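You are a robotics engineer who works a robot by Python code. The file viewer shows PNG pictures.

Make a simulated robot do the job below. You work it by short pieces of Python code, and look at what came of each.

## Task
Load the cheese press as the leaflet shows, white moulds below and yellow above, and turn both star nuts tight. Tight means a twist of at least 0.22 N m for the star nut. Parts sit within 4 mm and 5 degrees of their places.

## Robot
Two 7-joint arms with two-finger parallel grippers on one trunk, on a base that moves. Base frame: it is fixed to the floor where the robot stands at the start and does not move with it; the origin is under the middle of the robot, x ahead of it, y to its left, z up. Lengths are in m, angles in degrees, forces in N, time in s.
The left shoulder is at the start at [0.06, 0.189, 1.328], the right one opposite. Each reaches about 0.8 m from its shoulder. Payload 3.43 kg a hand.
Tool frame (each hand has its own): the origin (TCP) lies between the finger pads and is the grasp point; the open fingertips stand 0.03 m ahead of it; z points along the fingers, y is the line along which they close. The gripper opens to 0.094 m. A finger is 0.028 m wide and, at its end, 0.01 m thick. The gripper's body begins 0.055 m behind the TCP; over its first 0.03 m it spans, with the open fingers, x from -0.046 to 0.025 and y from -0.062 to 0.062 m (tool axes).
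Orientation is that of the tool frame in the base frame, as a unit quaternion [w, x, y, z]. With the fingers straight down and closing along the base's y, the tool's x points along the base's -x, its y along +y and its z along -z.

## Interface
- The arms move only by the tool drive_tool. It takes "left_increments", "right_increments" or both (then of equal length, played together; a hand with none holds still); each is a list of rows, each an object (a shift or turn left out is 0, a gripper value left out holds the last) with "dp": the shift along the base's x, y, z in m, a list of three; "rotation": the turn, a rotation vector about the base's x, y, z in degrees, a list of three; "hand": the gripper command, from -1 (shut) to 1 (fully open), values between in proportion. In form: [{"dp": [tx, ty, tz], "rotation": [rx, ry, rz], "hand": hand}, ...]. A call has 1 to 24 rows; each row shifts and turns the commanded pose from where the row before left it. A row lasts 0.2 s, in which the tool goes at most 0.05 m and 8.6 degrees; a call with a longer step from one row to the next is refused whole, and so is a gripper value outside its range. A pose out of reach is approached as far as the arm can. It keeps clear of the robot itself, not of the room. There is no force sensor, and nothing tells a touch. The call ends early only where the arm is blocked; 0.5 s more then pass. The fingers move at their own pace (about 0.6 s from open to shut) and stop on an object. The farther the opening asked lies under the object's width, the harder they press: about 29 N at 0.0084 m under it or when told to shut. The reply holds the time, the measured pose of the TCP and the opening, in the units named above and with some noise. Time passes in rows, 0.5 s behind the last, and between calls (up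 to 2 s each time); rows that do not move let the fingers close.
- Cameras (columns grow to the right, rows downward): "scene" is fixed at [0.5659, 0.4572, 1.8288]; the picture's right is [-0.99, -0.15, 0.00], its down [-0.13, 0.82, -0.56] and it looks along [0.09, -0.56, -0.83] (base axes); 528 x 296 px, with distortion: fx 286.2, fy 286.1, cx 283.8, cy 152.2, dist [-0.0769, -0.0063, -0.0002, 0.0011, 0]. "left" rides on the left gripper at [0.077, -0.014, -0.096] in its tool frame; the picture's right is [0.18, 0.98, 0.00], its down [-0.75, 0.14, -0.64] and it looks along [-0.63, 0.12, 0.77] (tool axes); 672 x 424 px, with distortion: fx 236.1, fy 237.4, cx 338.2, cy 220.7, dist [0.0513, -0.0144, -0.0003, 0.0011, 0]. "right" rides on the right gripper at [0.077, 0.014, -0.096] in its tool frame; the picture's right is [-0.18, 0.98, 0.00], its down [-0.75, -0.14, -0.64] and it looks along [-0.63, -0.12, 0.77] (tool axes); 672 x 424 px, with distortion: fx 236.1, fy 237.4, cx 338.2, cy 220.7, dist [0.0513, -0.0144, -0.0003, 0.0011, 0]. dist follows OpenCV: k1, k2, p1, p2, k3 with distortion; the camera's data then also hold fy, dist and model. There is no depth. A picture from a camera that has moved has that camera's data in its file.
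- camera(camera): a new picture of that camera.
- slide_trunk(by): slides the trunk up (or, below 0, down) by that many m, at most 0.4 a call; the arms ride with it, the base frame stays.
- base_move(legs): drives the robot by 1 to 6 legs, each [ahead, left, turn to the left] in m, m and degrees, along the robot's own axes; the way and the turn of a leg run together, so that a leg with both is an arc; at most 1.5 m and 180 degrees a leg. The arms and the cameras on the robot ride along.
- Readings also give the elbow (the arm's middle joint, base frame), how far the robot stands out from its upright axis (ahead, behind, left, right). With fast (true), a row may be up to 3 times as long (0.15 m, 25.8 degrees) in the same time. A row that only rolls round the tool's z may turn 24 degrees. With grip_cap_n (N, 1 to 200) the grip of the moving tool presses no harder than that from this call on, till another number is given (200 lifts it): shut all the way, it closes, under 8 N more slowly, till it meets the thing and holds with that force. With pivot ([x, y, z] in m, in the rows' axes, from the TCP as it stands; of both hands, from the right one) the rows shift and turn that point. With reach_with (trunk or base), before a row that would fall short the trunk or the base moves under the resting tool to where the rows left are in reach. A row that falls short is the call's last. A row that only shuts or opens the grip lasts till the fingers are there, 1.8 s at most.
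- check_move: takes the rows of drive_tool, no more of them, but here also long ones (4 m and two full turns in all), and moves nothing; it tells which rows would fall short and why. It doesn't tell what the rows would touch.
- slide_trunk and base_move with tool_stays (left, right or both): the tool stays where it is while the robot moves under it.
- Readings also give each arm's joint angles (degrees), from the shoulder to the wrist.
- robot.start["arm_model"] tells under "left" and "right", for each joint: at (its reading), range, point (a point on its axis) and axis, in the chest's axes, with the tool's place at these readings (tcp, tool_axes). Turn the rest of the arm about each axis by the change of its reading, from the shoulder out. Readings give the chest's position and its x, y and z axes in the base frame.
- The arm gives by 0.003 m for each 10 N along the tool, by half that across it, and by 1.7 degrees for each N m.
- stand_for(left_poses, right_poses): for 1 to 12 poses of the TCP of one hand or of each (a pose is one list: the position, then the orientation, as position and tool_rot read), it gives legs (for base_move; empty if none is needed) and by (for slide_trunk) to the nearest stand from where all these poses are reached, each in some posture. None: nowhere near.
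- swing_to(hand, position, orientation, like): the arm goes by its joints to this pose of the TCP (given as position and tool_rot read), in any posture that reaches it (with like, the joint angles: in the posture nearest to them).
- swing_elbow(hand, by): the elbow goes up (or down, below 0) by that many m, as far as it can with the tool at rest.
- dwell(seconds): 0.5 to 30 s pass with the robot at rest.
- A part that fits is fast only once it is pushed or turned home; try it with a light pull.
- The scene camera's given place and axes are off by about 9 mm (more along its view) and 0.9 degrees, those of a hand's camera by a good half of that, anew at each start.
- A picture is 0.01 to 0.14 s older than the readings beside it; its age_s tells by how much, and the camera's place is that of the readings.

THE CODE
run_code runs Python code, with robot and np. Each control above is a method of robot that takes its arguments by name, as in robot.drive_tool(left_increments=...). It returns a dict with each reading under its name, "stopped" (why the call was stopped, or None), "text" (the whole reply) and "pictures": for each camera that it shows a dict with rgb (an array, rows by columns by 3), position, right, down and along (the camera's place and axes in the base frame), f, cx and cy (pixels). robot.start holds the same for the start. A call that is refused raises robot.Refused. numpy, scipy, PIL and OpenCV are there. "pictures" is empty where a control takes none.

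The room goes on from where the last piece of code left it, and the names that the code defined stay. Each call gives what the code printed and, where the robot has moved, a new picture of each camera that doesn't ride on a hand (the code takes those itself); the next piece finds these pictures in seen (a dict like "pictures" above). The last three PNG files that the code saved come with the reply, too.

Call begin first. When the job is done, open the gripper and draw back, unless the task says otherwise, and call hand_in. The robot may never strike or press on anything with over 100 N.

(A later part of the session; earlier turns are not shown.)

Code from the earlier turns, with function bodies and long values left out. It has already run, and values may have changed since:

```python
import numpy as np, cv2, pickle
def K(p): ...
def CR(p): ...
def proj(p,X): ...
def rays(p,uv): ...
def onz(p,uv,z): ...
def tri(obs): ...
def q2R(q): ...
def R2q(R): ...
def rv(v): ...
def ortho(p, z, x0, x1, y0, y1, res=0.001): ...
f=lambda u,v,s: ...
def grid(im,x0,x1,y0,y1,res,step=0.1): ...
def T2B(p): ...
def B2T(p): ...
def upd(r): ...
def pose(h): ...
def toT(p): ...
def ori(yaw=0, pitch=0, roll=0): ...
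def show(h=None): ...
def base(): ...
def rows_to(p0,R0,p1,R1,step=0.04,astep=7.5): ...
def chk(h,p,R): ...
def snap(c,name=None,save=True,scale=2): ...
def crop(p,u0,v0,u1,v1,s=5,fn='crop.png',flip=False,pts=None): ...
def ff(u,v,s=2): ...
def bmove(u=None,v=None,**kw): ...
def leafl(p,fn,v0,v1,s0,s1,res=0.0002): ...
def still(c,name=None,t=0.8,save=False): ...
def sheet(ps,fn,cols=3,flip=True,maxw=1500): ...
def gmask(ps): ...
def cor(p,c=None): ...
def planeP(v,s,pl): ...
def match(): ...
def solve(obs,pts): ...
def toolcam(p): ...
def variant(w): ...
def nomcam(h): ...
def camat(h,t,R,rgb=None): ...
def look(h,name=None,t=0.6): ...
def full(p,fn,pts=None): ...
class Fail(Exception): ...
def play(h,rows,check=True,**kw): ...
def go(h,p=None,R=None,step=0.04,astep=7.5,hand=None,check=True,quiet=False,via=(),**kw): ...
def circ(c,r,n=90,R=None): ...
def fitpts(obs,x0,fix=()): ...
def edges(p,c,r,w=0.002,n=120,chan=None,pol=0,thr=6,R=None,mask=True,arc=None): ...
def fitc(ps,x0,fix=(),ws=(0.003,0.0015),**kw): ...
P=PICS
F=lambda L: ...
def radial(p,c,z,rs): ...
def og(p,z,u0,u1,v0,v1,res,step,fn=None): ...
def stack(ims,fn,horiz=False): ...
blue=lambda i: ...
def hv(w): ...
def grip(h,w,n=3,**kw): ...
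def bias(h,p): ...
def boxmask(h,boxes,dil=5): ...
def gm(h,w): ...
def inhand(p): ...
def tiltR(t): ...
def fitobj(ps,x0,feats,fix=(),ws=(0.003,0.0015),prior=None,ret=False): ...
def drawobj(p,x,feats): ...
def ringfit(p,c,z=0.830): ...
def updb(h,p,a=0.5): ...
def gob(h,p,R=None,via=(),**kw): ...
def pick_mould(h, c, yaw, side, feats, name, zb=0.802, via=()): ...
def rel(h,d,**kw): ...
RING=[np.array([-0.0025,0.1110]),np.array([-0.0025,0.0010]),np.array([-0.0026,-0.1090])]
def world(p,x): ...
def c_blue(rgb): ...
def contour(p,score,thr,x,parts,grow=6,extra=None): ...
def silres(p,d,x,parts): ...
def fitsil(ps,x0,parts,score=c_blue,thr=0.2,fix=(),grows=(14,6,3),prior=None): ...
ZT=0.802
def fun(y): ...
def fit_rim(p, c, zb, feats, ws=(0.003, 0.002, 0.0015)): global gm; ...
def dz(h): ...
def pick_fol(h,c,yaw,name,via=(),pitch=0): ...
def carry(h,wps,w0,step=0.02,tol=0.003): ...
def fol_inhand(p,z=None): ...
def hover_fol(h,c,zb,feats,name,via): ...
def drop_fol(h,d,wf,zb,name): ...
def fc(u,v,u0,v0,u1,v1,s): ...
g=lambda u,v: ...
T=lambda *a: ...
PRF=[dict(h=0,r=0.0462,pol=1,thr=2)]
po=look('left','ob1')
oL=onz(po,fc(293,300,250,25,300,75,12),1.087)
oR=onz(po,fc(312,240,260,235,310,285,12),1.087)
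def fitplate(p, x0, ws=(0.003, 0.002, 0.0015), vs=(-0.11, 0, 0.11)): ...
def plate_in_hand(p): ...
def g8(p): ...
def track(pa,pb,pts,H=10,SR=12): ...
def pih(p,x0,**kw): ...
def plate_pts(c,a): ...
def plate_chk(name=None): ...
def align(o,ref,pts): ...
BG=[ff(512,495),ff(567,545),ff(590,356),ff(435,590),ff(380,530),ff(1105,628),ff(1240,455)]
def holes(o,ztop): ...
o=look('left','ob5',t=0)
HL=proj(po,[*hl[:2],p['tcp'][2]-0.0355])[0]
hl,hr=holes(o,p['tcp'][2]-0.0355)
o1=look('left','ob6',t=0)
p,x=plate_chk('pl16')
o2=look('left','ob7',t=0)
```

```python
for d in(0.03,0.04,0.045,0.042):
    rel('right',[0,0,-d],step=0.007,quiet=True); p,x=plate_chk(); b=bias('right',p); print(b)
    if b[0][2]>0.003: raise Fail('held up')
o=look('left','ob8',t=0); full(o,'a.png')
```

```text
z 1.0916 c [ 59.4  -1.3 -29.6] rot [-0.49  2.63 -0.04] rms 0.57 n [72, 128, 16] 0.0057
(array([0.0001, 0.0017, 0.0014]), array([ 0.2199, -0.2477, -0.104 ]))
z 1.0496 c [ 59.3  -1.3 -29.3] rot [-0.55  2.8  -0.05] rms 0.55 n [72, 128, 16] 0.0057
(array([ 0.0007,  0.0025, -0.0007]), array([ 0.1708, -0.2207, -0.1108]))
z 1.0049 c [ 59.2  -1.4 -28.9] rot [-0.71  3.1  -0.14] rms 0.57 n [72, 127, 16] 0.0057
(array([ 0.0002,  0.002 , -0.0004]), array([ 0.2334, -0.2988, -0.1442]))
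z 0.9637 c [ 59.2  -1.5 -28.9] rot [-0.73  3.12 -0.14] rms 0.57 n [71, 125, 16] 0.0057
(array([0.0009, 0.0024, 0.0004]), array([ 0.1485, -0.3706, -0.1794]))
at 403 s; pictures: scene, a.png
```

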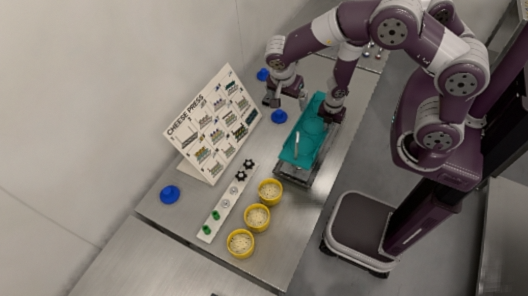

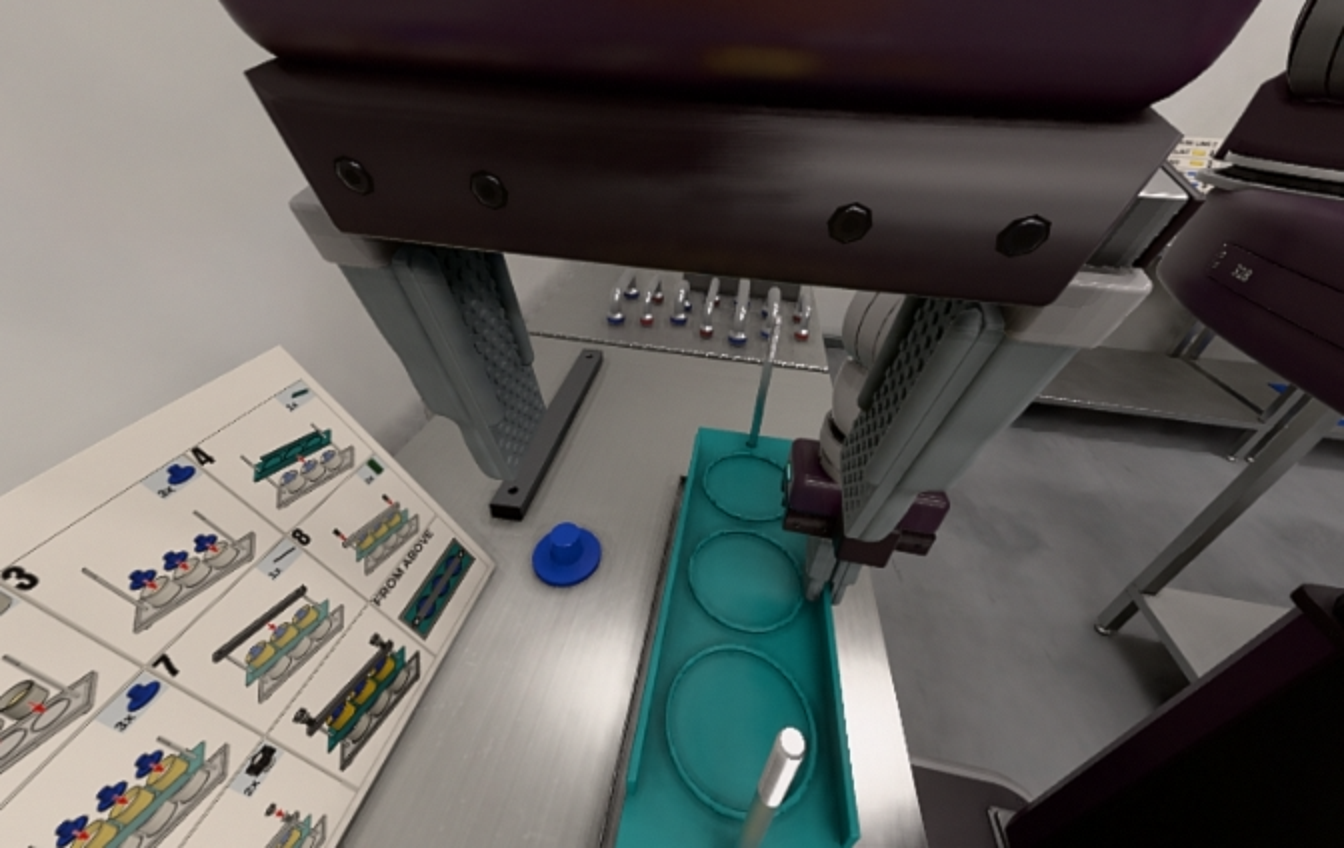

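```python
for n in('ob1','ob3','ob5','ob7','ob8'): print(n,P[n]['tcp'],P[n]['position'],P[n]['along'])
_=align(o,po,BG+[ff(150,770),ff(265,765),ff(145,695),ff(180,475)])
stack([crop(P[n],250,25,300,75,8,None,flip=True) for n in('ob1','ob7','ob8')],'a.png',True)
```

```text
ob1 [0.0467 0.1585 1.2088] [0.0367 0.2574 1.2787] [ 0.1144 -0.8078 -0.5783]
ob3 [0.0471 0.1594 1.2091] [0.0371 0.2583 1.279 ] [ 0.1144 -0.8077 -0.5783]
ob5 [0.0475 0.1604 1.2093] [0.0375 0.2595 1.279 ] [ 0.1146 -0.8091 -0.5764]
ob7 [0.0475 0.1604 1.2093] [0.0375 0.2595 1.279 ] [ 0.1146 -0.8091 -0.5764]
ob8 [0.0476 0.1606 1.2092] [0.0376 0.2596 1.2789] [ 0.1146 -0.8091 -0.5764]
bg shift [[-0.20000000298023224, 0.30000001192092896], [-0.10000000149011612, -0.30000001192092896], [-0.10000000149011612, -0.4000000059604645], [-0.30000001192092896, 0.5], [-0.5, 0.5], [0.0, -0.10000000149011612], [0.10000000149011612, -0.0], [-1.2000000476837158, 1.600000023841858], [-0.800000011920929, 1.2999999523162842], [-1.2999999523162842, 1.5], [-1.100000023841858, 0.800000011920929]]
at 403 s; pictures: a.png
```

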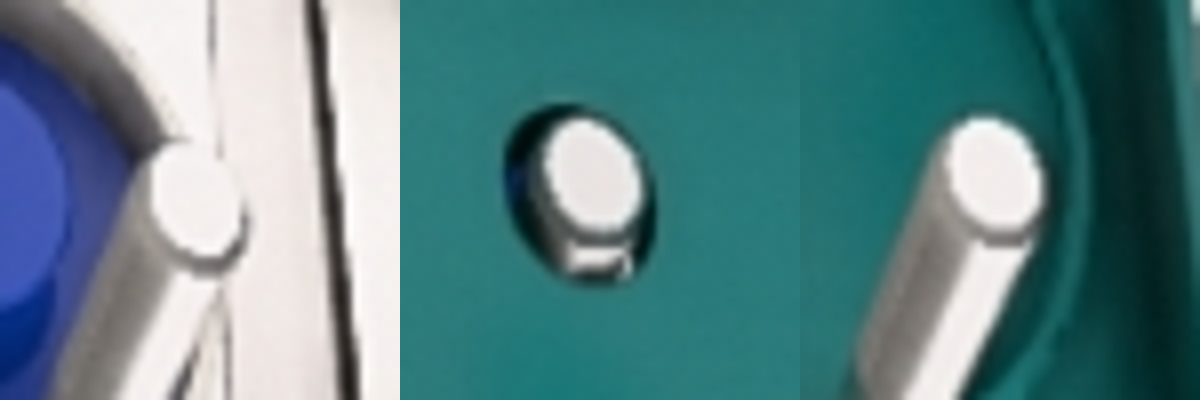

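```python
rel('right',[0,0,-0.011],step=0.003,quiet=True); p,x=plate_chk(); print(bias('right',p))
grip('right',0.012,2); grip('right',0.02,1)
rel('right',[0,0,0.06],step=0.015,quiet=True)
go('right',[-0.01,0.0,1.03],ori(0,0),hand=1,via=[([-0.04,0.0,1.03],ori(45,0))],quiet=True)
p=look('right','pl20'); full(p,'a.png')
print(fitplate(p,[-0.002,0.001,0.9197,0,0,0])[1])
```

```text
z 0.9550 c [ 59.1  -1.5 -28.6] rot [-0.67  2.81 -0.15] rms 0.54 n [72, 126, 15] 0.0057
(array([-0.0007,  0.0031,  0.0027]), array([ 0.1444, -0.7884, -0.0851]))
width 0.0114
width 0.0197
c [ -0.8   1.8 923.9] rot [-0.02 -0.93  0.6 ] rms 0.68 n [128, 175, 77]
at 411 s; pictures: scene, a.png
```

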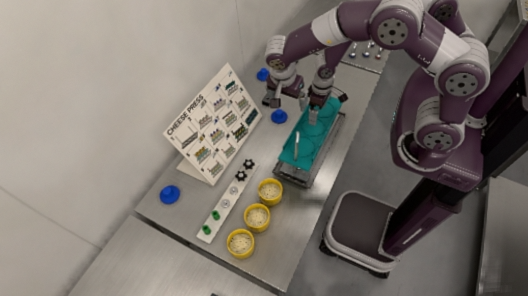

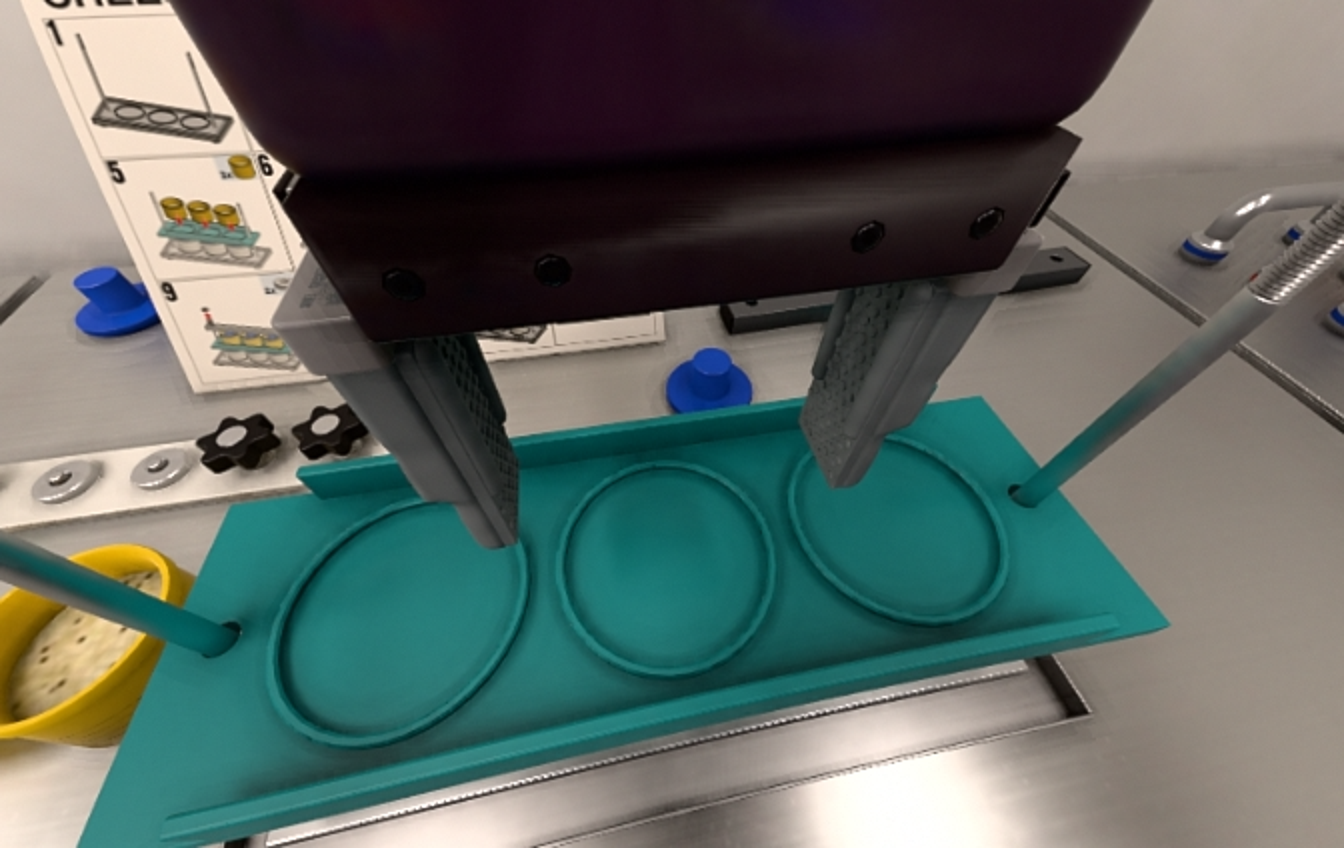

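```python
go('right',[-0.10,-0.42,1.05],ori(0,0),via=[([-0.11,-0.03,1.05],None)],quiet=True)
yc=lambda i:i[...,0]-0.8*i[...,2]
MY=[dict(h=0.06,r=0.042,pol=1,thr=4,chan=yc),dict(h=0.06,r=0.0456,pol=-1,thr=4,chan=yc,wmax=0.002)]
go('left',[0.0,0.42,1.02],ori(0,0),via=[([0.02,0.36,1.2],ori(0,0))],quiet=True)
p=look('left','y0'); updb('left',p,0.7)
YS=[]
for c in([0.04,0.30],[0.04,0.422],[0.045,0.53]):
    x,i=fitobj([p,P['s1']],[*c,ZT,0,0],MY,fix=(2,3,4),ws=(0.012,0.008,0.004,0.002,0.0015)); print(i); YS.append(x)
full(p,'a.png',pts=np.vstack([drawobj(p,x,MY) for x in YS]))
```

```text
c [ 44.9 307.4 802. ] tilt [0. 0.] rms 0.44px n [72, 67, 64, 82]
c [ 39.3 421.8 802. ] tilt [0. 0.] rms 0.46px n [84, 113, 61, 120]
c [ 44.6 531.3 802. ] tilt [0. 0.] rms 0.38px n [80, 84, 76, 96]
at 420 s; pictures: scene, a.png
```

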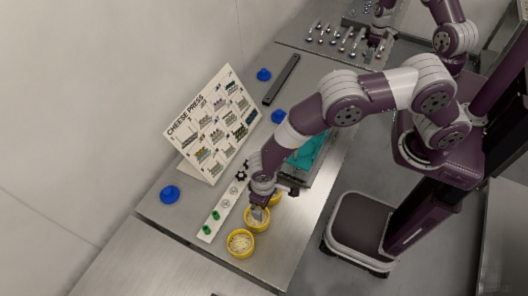

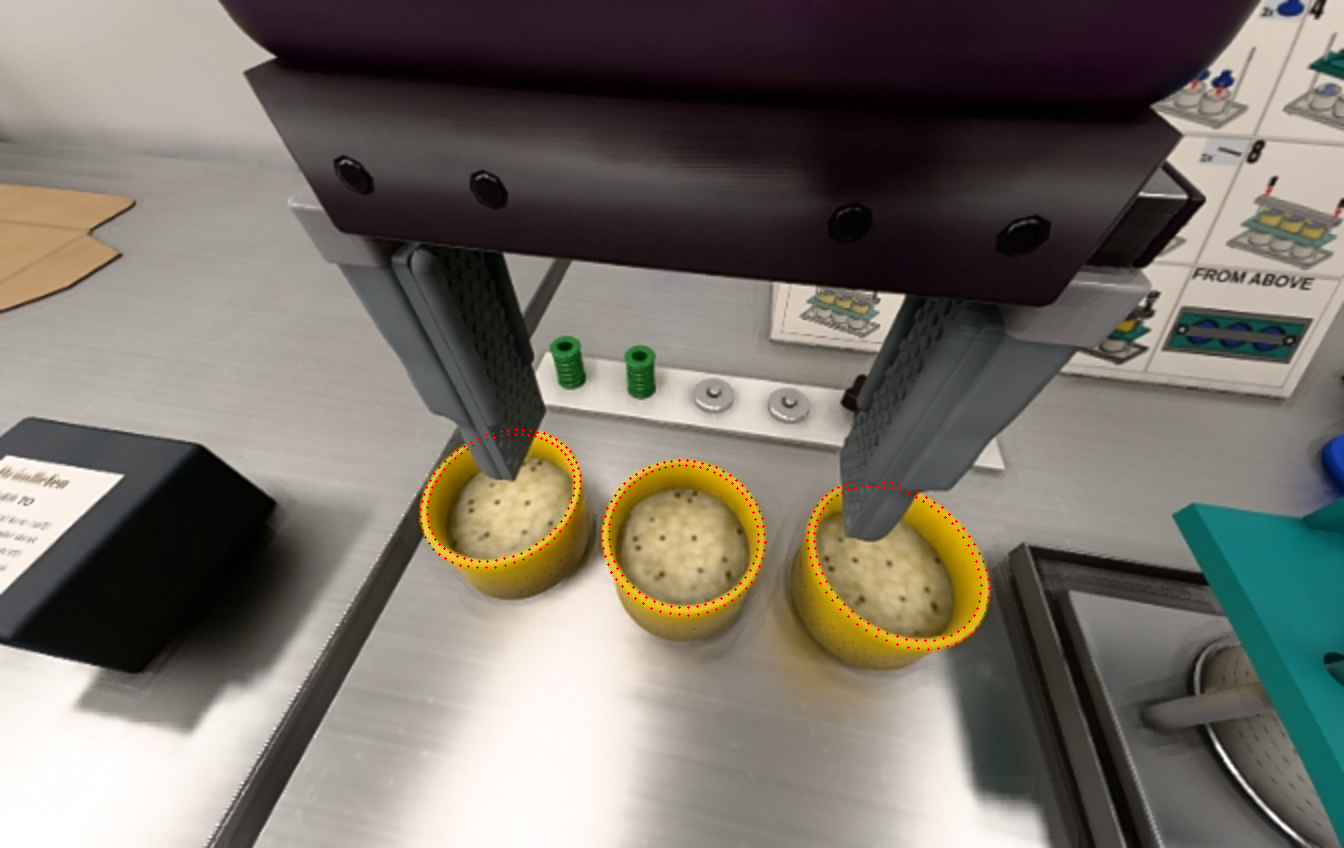

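```python
xh=pick_mould('left',YS[0][:2],-90,1,MY,'y3',via=[([0.0,0.36,0.98],ori(-90,0))])
def mchk(h,xh,feats,name=None):
    p=look(h,name,t=0.5); x,i=fitobj([inhand(p)],xh,feats,ws=(0.003,0.002,0.0015)); print('in hand',i,p['w'])
    rim=lambda x:x[:3]+tiltR(x[3:])[:,2]*0.06
    if np.linalg.norm(rim(x)-rim(xh))>0.003 or not 0.004<p['w']<0.008: full(p,'a.png'); raise Fail('moved in hand')
    return p,x
carry('left',[([-0.06,0.33,0.915],None)],0.0055,step=0.012); mchk('left',xh,MY)
carry('left',[([-0.10,0.33,0.93],ori(0,0))],0.0055,step=0.012); mchk('left',xh,MY)
carry('left',[([-0.11,0.31,1.03],None)],0.0055,step=0.012); p,_=mchk('left',xh,MY); full(p,'a.png')
```

```text
seen c [ 44.9 307.6 802. ] tilt [0. 0.] rms 0.76px n [72, 85]
width 0.012
width 0.0062
left [0.0013 0.307  0.9006] yaw/pitch/roll [-90.4   0.1  -0.5] w 0.0061 j [  18   52   52   60    0   17 -109] t 428.7
   err mm [-2.9 -1.3 -2.8] deg 0.6
in hand c [ -1.5  41.2 -68.6] tilt [-0.4  0.4] rms 0.62px n [51, 57]
carried, width 0.0061
in hand c [ -1.   41.5 -68.8] tilt [-0.4 -0. ] rms 0.42px n [75, 52] 0.0061
left [-0.1026  0.3295  0.9328] yaw/pitch/roll [-0.5 -0.1 -0.4] w 0.0061 j [ 29  35  60  82   9   3 -38] t 435.0
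   err mm [-4.6 -0.9  1.4] deg 0.6
carried, width 0.0061
in hand c [ -0.2  42.2 -69.5] tilt [-0.2 -0.5] rms 0.51px n [75, 65] 0.0061
carried, width 0.0061
in hand c [ -0.2  42.6 -69.8] tilt [ 0.  -0.4] rms 0.57px n [75, 66] 0.0061
at 439 s; pictures: scene, a.png
```

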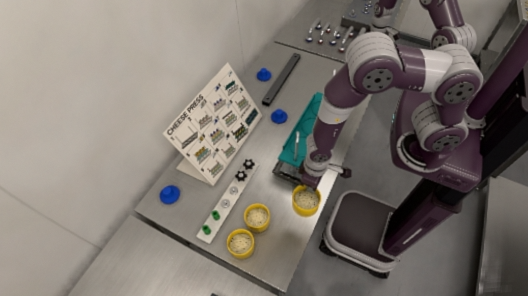

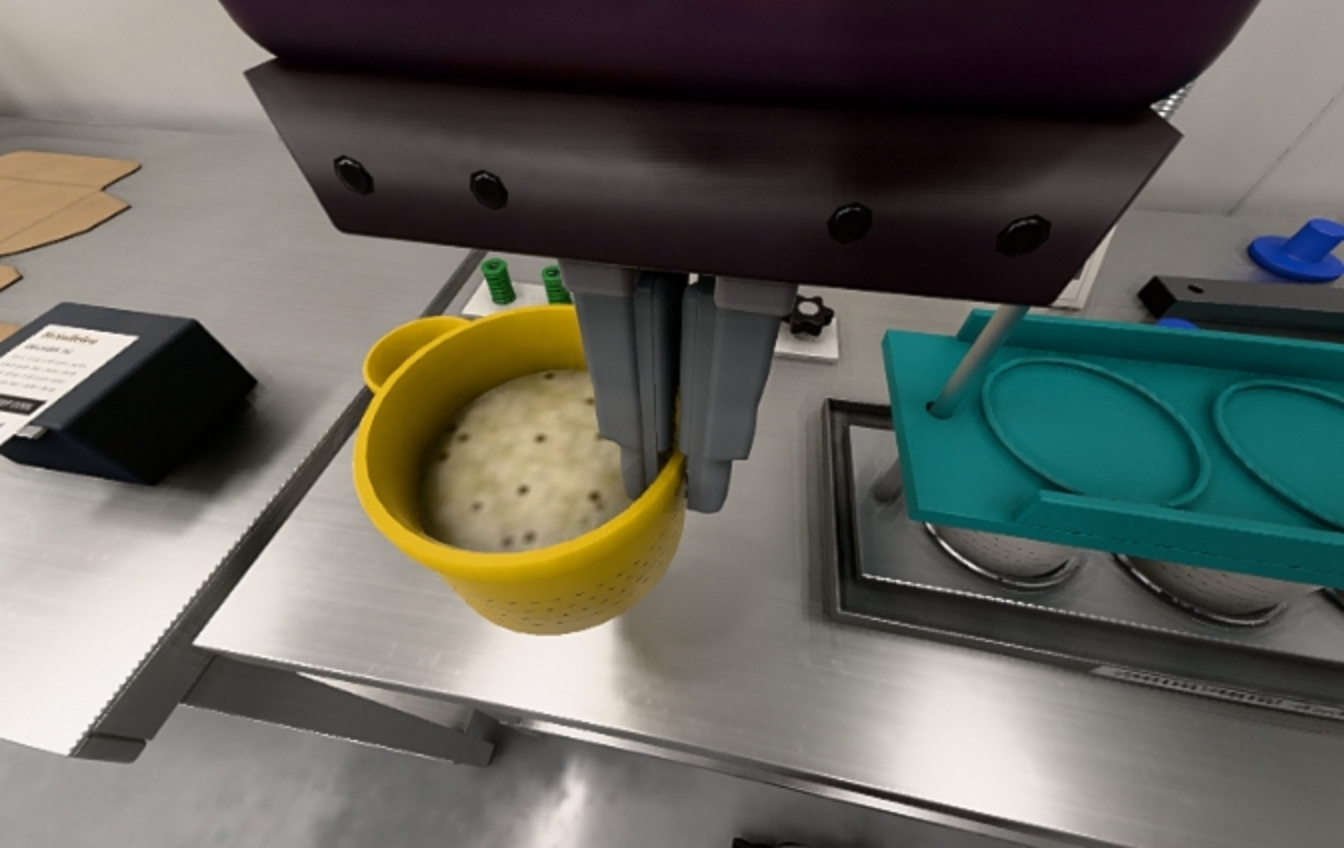

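```python
ZP=0.919; ZR=0.9217
def pring(p,c,z=ZR): return fitobj([p],[c[0],c[1],z,0,0],PRF,fix=(2,3,4),ws=(0.003,0.002,0.0015))
carry('left',[([-0.09,0.26,1.03],None),([-0.09,0.069,1.03],None),([-0.0025,0.069,1.025],None),([-0.0025,0.069,1.001],None)],0.006,step=0.015)
p=look('left','y3c'); updb('left',p,0.6); print(bias('left',p))
MYB=MY+[dict(h=0,r=0.0437,pol=-1,chan=yc,thr=5,arc=lambda a:140<a<250,wmax=0.002)]
xh,i=fitobj([inhand(p)],[-0.0002,0.0422,-0.0695,0,0],MYB); print(i,world(p,xh))
for c in RING[1:]: print(pring(p,c)[1])
print(fitplate(p,[-0.002,0.001,ZR,0,0,0],vs=(-0.11,0))[1])
full(p,'a.png',pts=proj(p,np.vstack([circ([*c,ZR],0.0462) for c in RING])))
```

```text
left [-0.0922  0.259   1.0286] yaw/pitch/roll [-0.6 -0.   0. ] w 0.0061 j [ 15  17  53 103   0   7 -16] t 440.0
   err mm [-4.1 -1.3 -2.8] deg 0.6
carried, width 0.0061
(array([-0.0035, -0.0001,  0.0002]), array([-0.0712,  0.0145, -0.5582]))
c [ -1.1  41.2 -68.7] tilt [-0.8  0.2] rms 0.62px n [75, 69, 37] [-0.0048  0.1104  0.9338]
c [  0.    1.4 921.7] tilt [0. 0.] rms 0.33px n [119]
c [   0.1 -110.3  921.7] tilt [0. 0.] rms 0.22px n [93]
c [ -0.3   1.6 922.8] rot [-0.4   0.74 -0.22] rms 0.46 n [138, 180]
at 446 s; pictures: scene, a.png
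```

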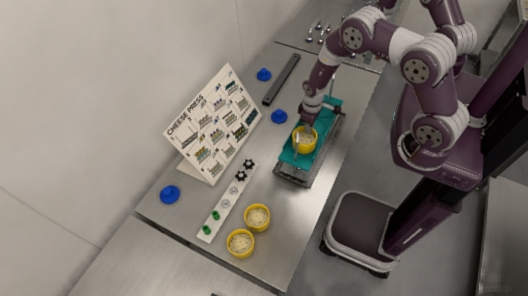

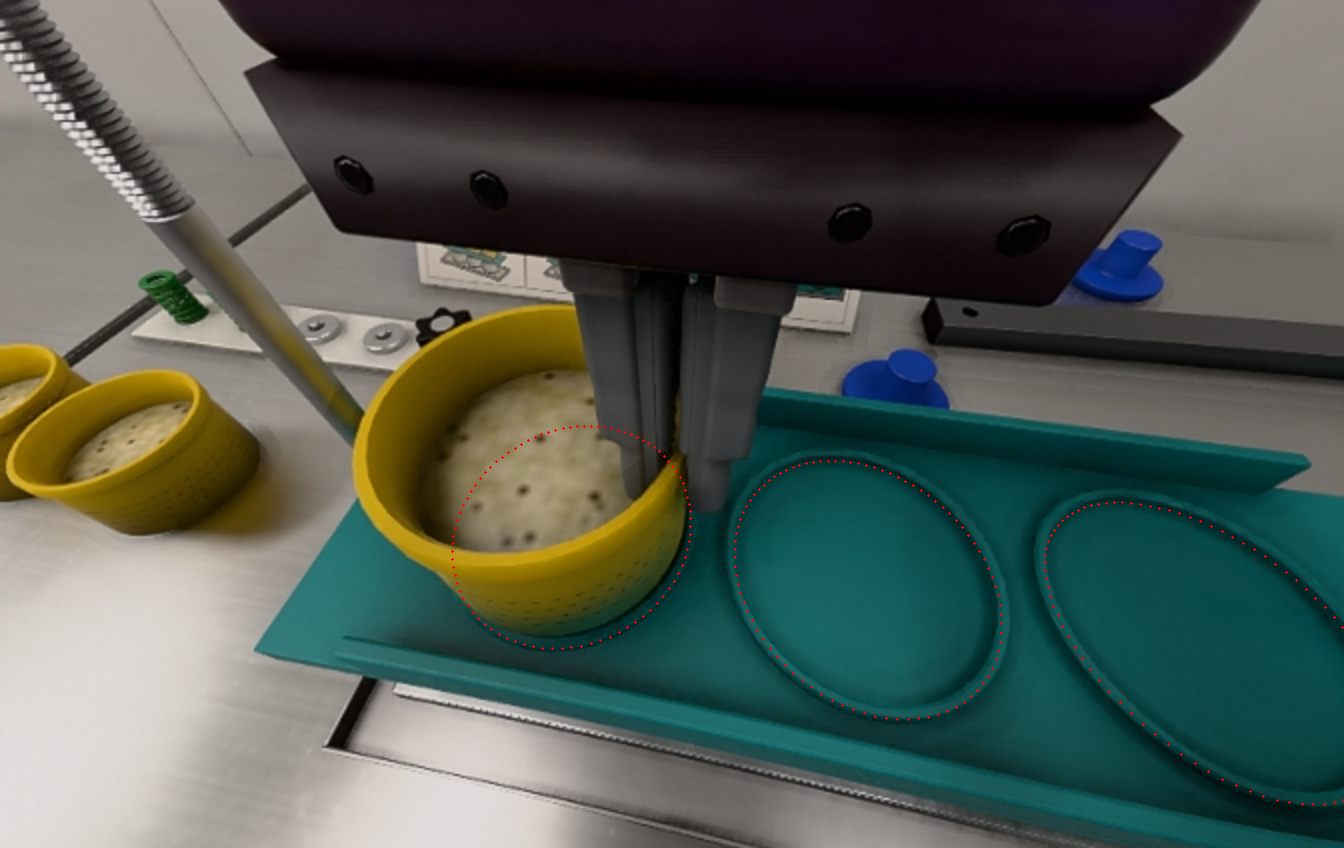

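```python
def set_mould(h,d,D,name):
    rel(h,[d[0],d[1],0],quiet=True); rel(h,[0,0,-D],step=0.003,quiet=True); dz(h)
    p=look(h,name); print(bias(h,p),p['tcp'])
    grip(h,0.014,2); grip(h,0.026,1); rel(h,[0,0,0.06],step=0.015,quiet=True)
    return look(h,name+'2')
p=set_mould('left',[0.0026,0.0005],0.0135,'y3d')
print(fitobj([p],[-0.002,0.1115,0.92,0,0],MY,ws=(0.003,0.002,0.0015))[1],pring(p,RING[1])[1],pring(p,RING[2])[1]); full(p,'a.png')
```

```text
rel. err mm [-0.1 -1.   2.6] z 0.991
(array([-0.0032, -0.0017,  0.0027]), array([ 0.1631, -0.0552, -0.3951])) [-0.0012  0.0681  0.9915]
width 0.0143
width 0.0261
c [ -1.4 109.5 922.2] tilt [-0.7  0.3] rms 0.59px n [88, 92] c [  0.2   0.7 921.7] tilt [0. 0.] rms 0.24px n [120] c [   0.3 -110.7  921.7] tilt [0. 0.] rms 0.18px n [119]
at 452 s; pictures: scene, a.png
```

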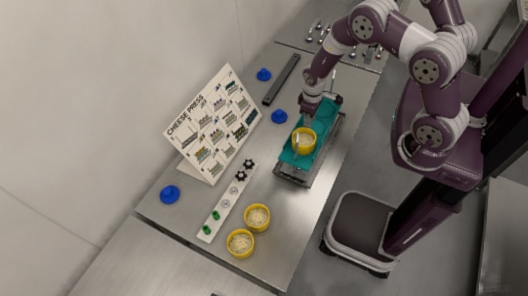

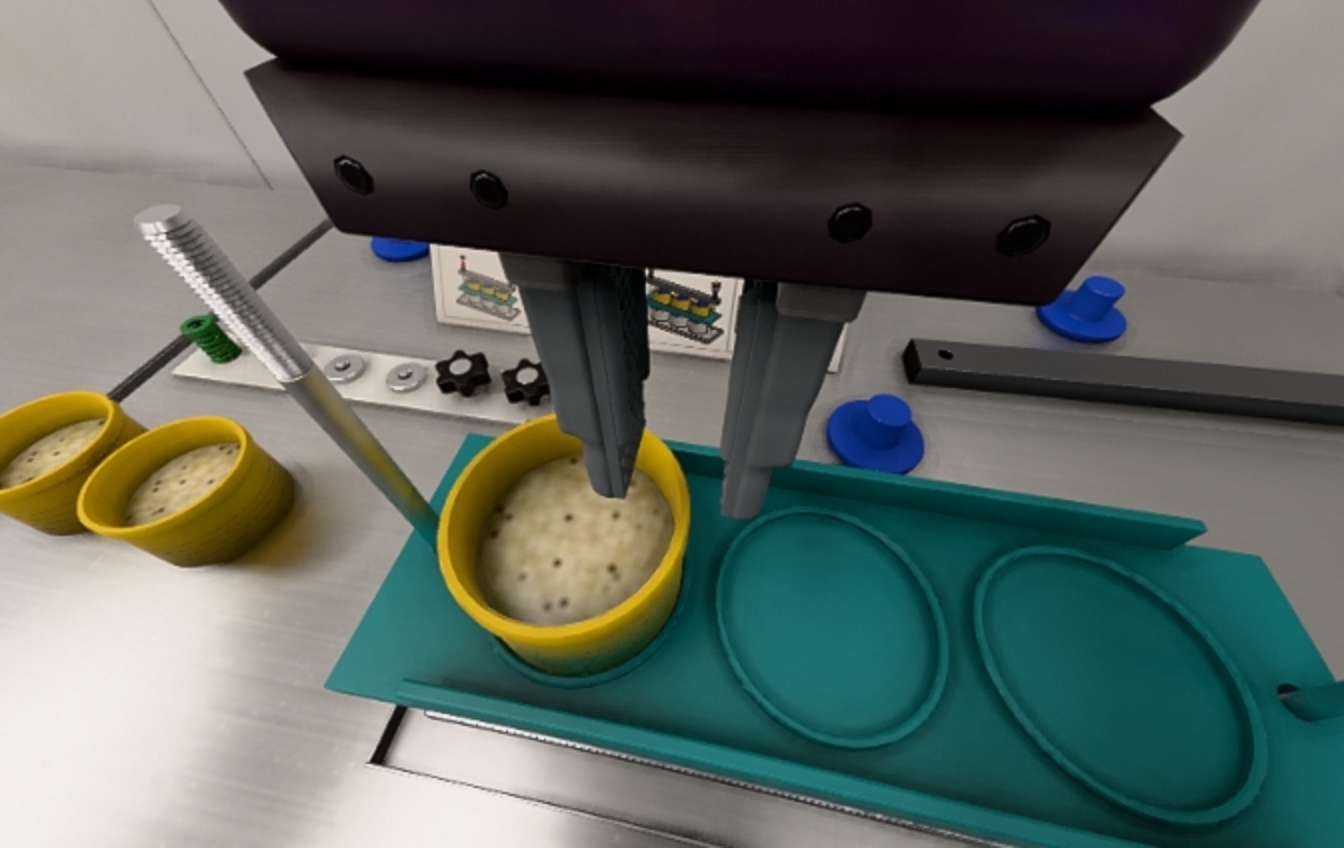

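```python
ZP=0.9215; ZR=0.9243
go('left',[-0.08,0.40,0.98],ori(90,0),via=[([-0.10,0.069,1.05],None),([-0.10,0.36,1.05],None)],quiet=True)
xh=pick_mould('left',YS[1][:2],90,-1,MY,'y2')
carry('left',[([-0.08,0.42,0.915],None)],0.0058,step=0.012); mchk('left',xh,MY)
carry('left',[([-0.09,0.40,0.93],ori(0,0))],0.0058,step=0.012); mchk('left',xh,MY)
carry('left',[([-0.10,0.39,1.035],None)],0.0058,step=0.012); p,_=mchk('left',xh,MY)
carry('left',[([-0.115,0.33,1.035],None),([-0.115,-0.067,1.035],None),([-0.001,-0.067,1.03],None),([-0.001,-0.067,1.003],None)],0.0058,step=0.018)
p=look('left','y2c'); updb('left',p,0.6); print(bias('left',p))
MYR=MY+[dict(h=0,r=0.0437,pol=-1,chan=yc,thr=5,arc=lambda a:110<a<215,wmax=0.002)]
for ft in(MY,MYR): x,i=fitobj([inhand(p)],xh,ft); print(i,world(p,x))
print(pring(p,[-0.001,0.001],ZR)[1],fitobj([p],[-0.001,0.1105,ZP,0,0],MY,fix=(3,4))[1])
full(p,'a.png')
```

```text
seen c [ 39.6 422.8 802. ] tilt [0. 0.] rms 0.69px n [91, 96]
width 0.012
width 0.0062
in hand c [ -0.7 -41.8 -69.8] tilt [-0.5  0.5] rms 0.84px n [77, 83]
carried, width 0.0062
in hand c [ -0.6 -42.1 -69.9] tilt [-0.5  0.4] rms 0.77px n [84, 78] 0.0062
carried, width 0.0062
in hand c [ -1.4 -41.3 -69.4] tilt [0.3 0.6] rms 0.68px n [85, 69] 0.0062
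carried, width 0.0062
in hand c [ -1.1 -41.  -69.4] tilt [0.7 0.4] rms 0.80px n [85, 67] 0.0062
carried, width 0.0062
(array([-0.0041, -0.001 ,  0.0017]), array([-0.1539, -0.0962, -0.4127]))
c [ -1.5 -40.7 -69.1] tilt [0.8 0.6] rms 0.78px n [76, 72] [-0.004  -0.1091  0.9362]
c [ -0.1 -41.8 -70.3] tilt [ 0.4 -0.2] rms 0.70px n [78, 70, 35] [-0.0026 -0.1102  0.935 ]
c [ -2.7   1.  924.3] tilt [0. 0.] rms 0.57px n [111] c [ -2.7 110.6 921.8] tilt [0. 0.] rms 0.33px n [80, 87]
at 483 s; pictures: scene, a.png
```

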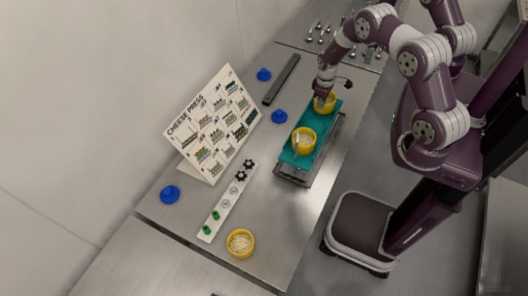

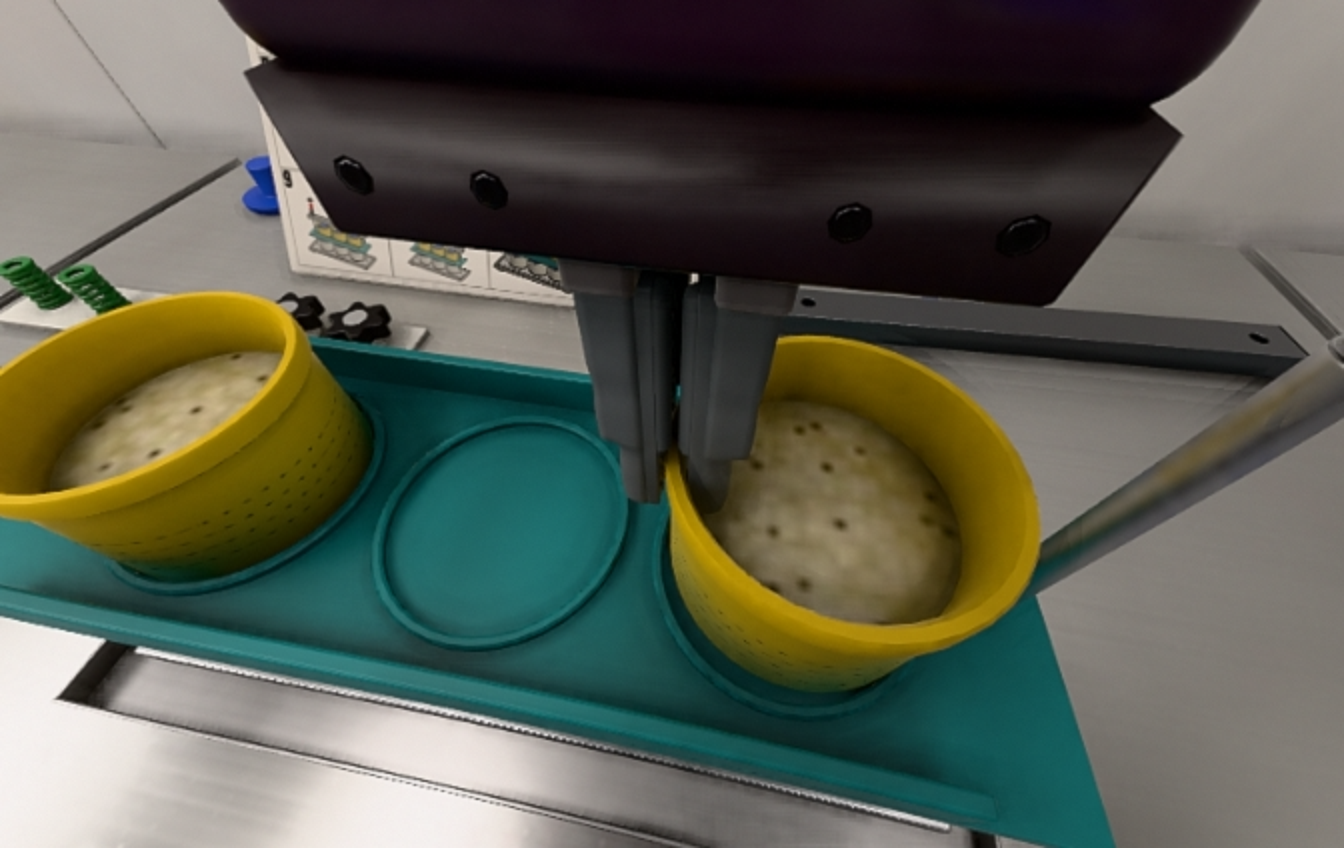

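```python
p=set_mould('left',[0.0,0.0008],0.0142,'y2d')
print(fitobj([p],[-0.002,-0.109,ZP,0,0],MY,ws=(0.003,0.002,0.0015))[1],pring(p,RING[1],ZR)[1]); full(p,'b.png')
go('left',[-0.08,0.48,0.98],ori(90,0),via=[([-0.11,-0.067,1.055],None),([-0.11,0.36,1.055],None)],quiet=True)
xh=pick_mould('left',YS[2][:2],90,-1,MY,'y1')
carry('left',[([-0.09,0.48,0.915],None)],0.0058,step=0.012); mchk('left',xh,MY)
carry('left',[([-0.12,0.36,1.035],None)],0.0058,step=0.012); p,_=mchk('left',xh,MY)
```

```text
rel. err mm [1.3 0.  1.6] z 0.9918
(array([-0.0029, -0.0005,  0.0027]), array([-0.1924, -0.0112, -0.3952])) [-0.0011 -0.067   0.9921]
width 0.0144
width 0.0266
c [  -2.3 -107.3  923.1] tilt [-0.1  0.8] rms 0.74px n [80, 98] c [ -1.    2.7 924.3] tilt [0. 0.] rms 0.39px n [110]
seen c [ 44.2 531.4 802. ] tilt [0. 0.] rms 0.70px n [92, 92]
width 0.0127
width 0.0062
left [0.0005 0.5325 0.9034] yaw/pitch/roll [89.5  0.1  0.1] w 0.0062 j [43 77 22 44  0 37 46] t 502.3
   err mm [-4.1  0.6  1.8] deg 0.5
in hand c [ -1.1 -41.4 -68.2] tilt [-0.2  0.9] rms 0.79px n [79, 80]
carried, width 0.0062
in hand c [ -1.1 -41.2 -68.1] tilt [-0.   0.9] rms 0.74px n [81, 77] 0.0062
left [-0.1203  0.3579  1.0345] yaw/pitch/roll [89.5  0.1  0.1] w 0.0062 j [ 35  20  49 102   0   9  54] t 509.2
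   err mm [-3.5 -2.6 -0.1] deg 0.5
carried, width 0.0062
in hand c [ -1.  -41.2 -68.3] tilt [0.2 0.8] rms 0.77px n [83, 78] 0.0062
at 510 s; pictures: scene, b.png, a.png
```

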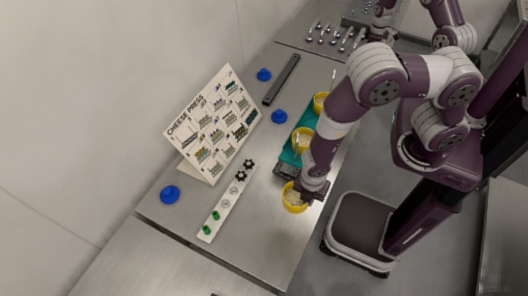

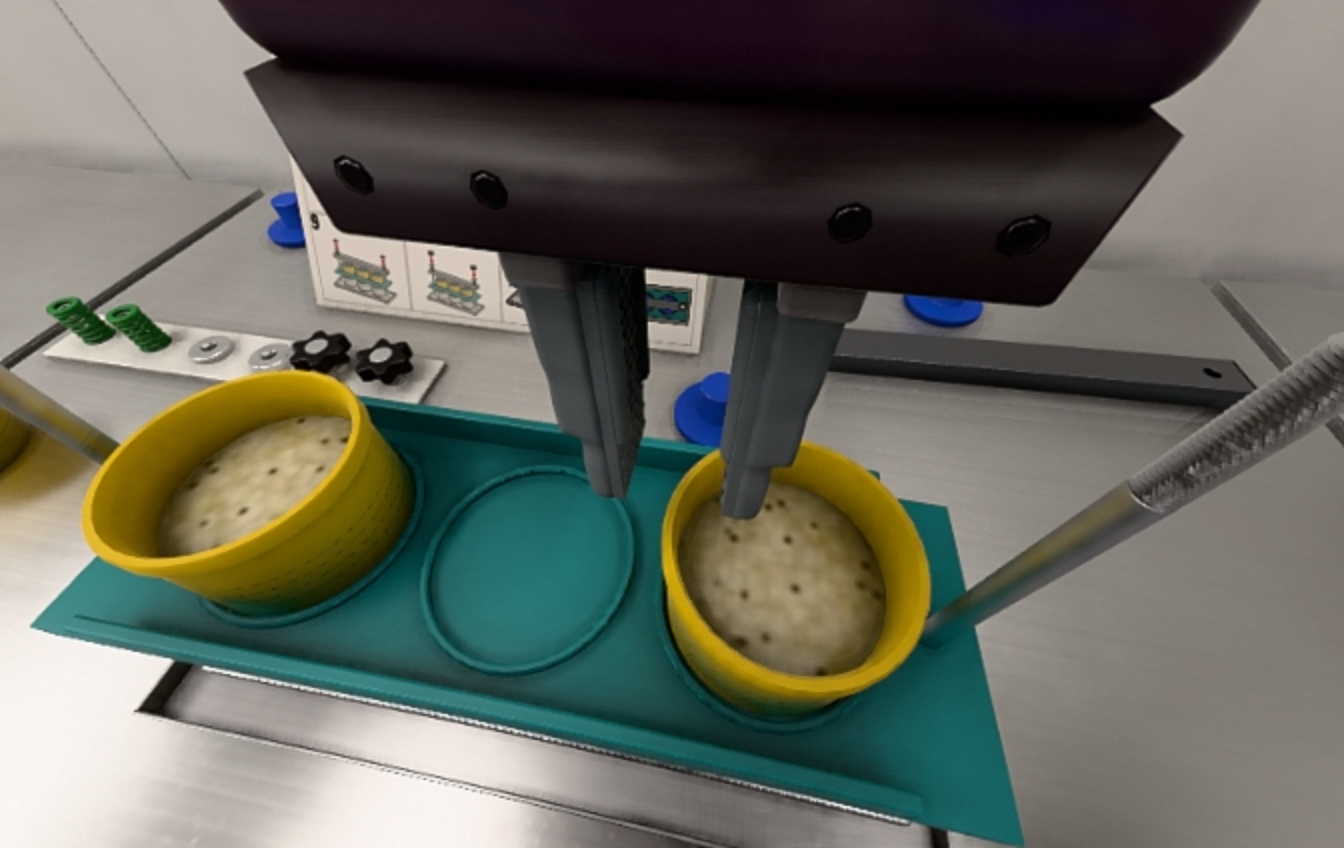

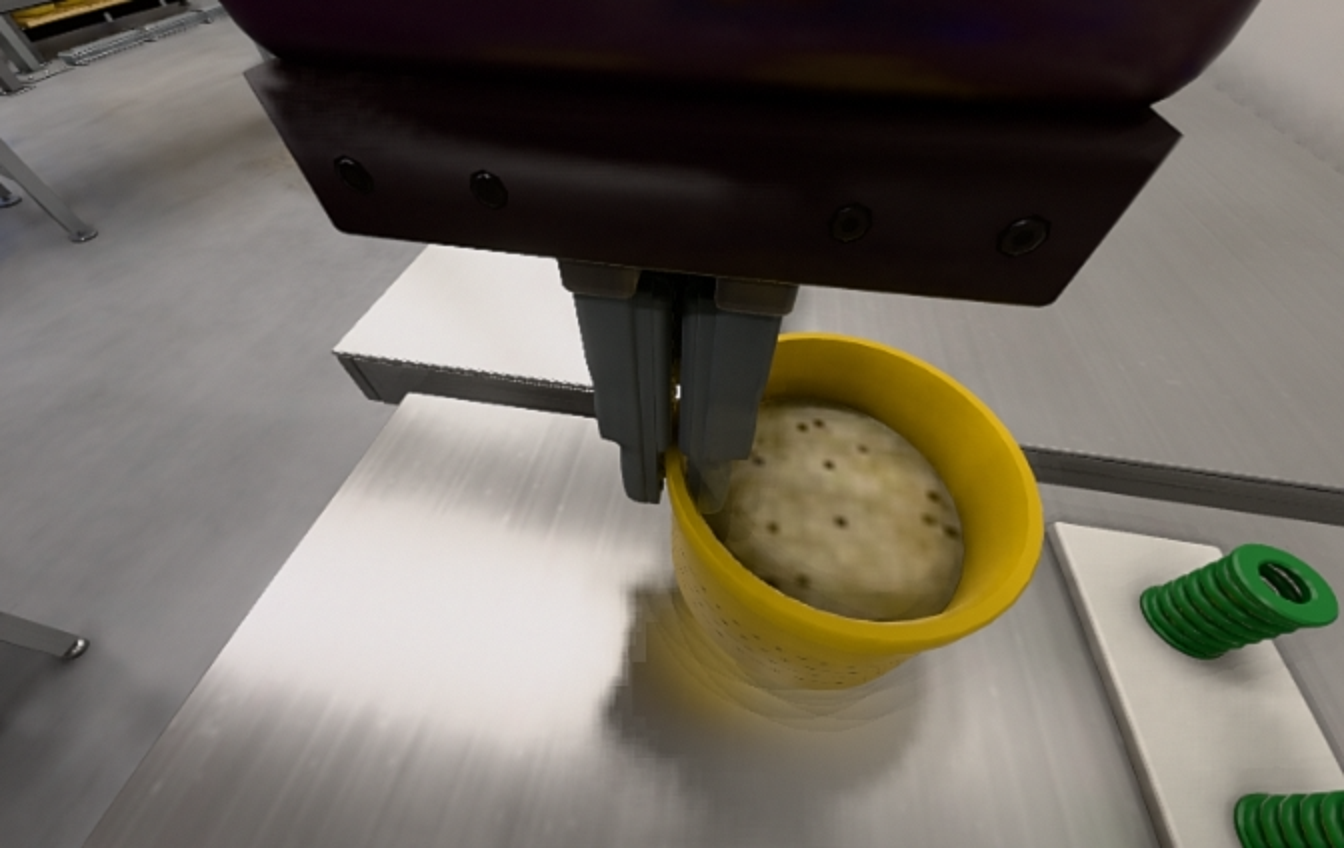

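```python
carry('left',[([-0.13,0.33,1.075],None),([-0.13,0.04,1.075],None),([-0.0435,0.001,1.07],None),([-0.0435,0.001,1.003],None)],0.0058,step=0.018)
p=look('left','y1c'); updb('left',p,0.6); print(bias('left',p))
for ft in(MY,MYR): x,i=fitobj([inhand(p)],xh,ft); print(i,world(p,x))
PA=[dict(h=0,r=0.0462,pol=1,thr=2,arc=lambda a:200<a<315,chan=lambda i:i[...,1]-i[...,0]),dict(h=0,r=0.049,pol=-1,thr=2,arc=lambda a:200<a<315)]
x,i,obs=fitobj([p],[-0.002,0.001,ZR,0,0],PA[1:],fix=(2,3,4),ws=(0.002,0.0015),ret=True); print(i)
crop(p,140,20,380,270,4,'a.png',flip=True,pts=proj(p,np.r_[circ([-0.002,0.001,ZR],0.0462),circ([-0.002,0.001,ZR],0.049)]))
```

```text
left [-0.1291  0.3272  1.0755] yaw/pitch/roll [89.5  0.2 -0.1] w 0.0062 j [ 31  10  48 111   0  12  59] t 510.7
   err mm [-2.3 -3.4  0.9] deg 0.6
carried, width 0.0062
(array([-0.0019, -0.0016,  0.0029]), array([ 0.2068, -0.0749, -0.4467]))
c [ -1.  -41.3 -68.2] tilt [-0.   0.8] rms 0.74px n [81, 71] [-0.0009 -0.0011  0.9373]
c [  0.1 -42.1 -69.2] tilt [-0.3  0.2] rms 0.73px n [82, 73, 35] [-0.0001 -0.0001  0.9364]
c [ -0.7   1.7 924.3] tilt [0. 0.] rms 0.47px n [38]
at 519 s; pictures: scene, a.png
```

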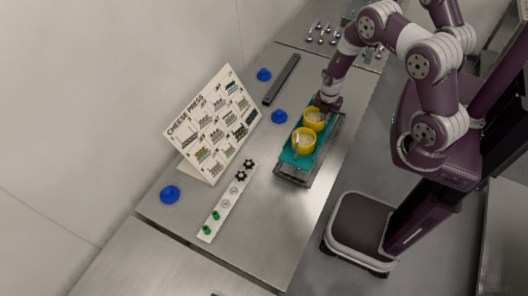

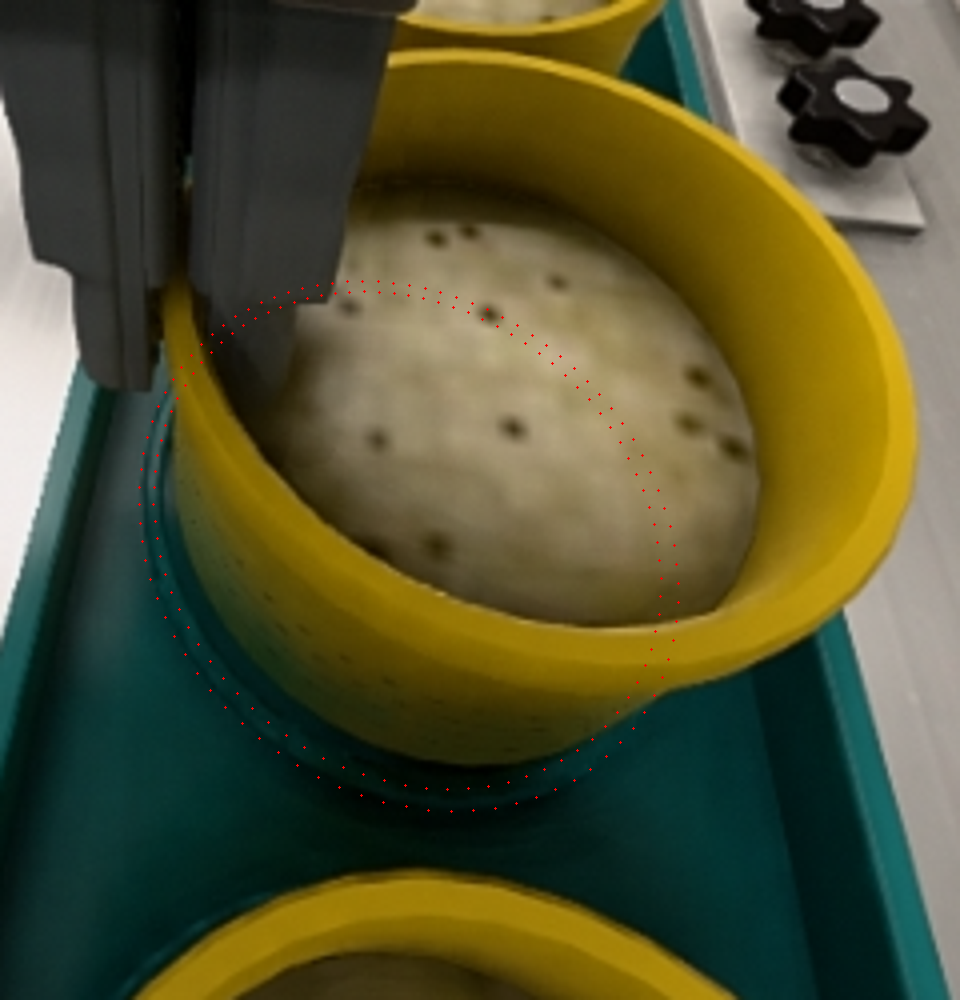

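```python
p=set_mould('left',[-0.0007,0.0018],0.0150,'y1d')
go('left',[0.0,0.0,1.09],ori(0,0),hand=1,quiet=True)
p=look('left','yall'); YM=[]
for c in RING:
    x,i=fitobj([p],[*c,ZP,0,0],MY,ws=(0.003,0.002,0.0015)); print(i); x,i=fitobj([p],[*c,ZP,0,0],MY,fix=(3,4),ws=(0.003,0.002,0.0015)); print('  ',i); YM.append(x)
full(p,'a.png')
```

```text
left [-0.0431 -0.0001  0.9908] yaw/pitch/roll [89.5  0.1 -0.2] w 0.0062 j [-31  36  44  84  -1  16 121] t 520.6
   err mm [-2.1 -3.4  3.2] deg 0.5
   rel. err mm [ 0.3 -2.2  1.3] z 0.9908
(array([-0.0027, -0.0031,  0.0031]), array([ 0.0978, -0.3441, -0.4114])) [-0.0437  0.0003  0.9907]
width 0.0145
width 0.0263
left [-0.043   0.001   1.0511] yaw/pitch/roll [89.6  0.2 -0.3] w 0.0263 j [-31  27  42  90  -1  22 121] t 524.2
   err mm [-2.  -2.3  3.5] deg 0.5
c [ -3.  109.4 922.5] tilt [-0.2  0.4] rms 0.31px n [99, 93]
   c [ -2.4 109.9 922. ] tilt [0. 0.] rms 0.33px n [100, 92]
c [ -3.1   0.4 922.9] tilt [0.4 0.9] rms 0.57px n [103, 117]
   c [ -2.2   0.2 922.5] tilt [0. 0.] rms 0.60px n [106, 119]
c [  -2.7 -109.2  922.2] tilt [-0.1  0.8] rms 0.53px n [71, 71]
   c [  -1.9 -109.2  921.9] tilt [0. 0.] rms 0.58px n [70, 76]
at 528 s; pictures: scene, a.png
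```

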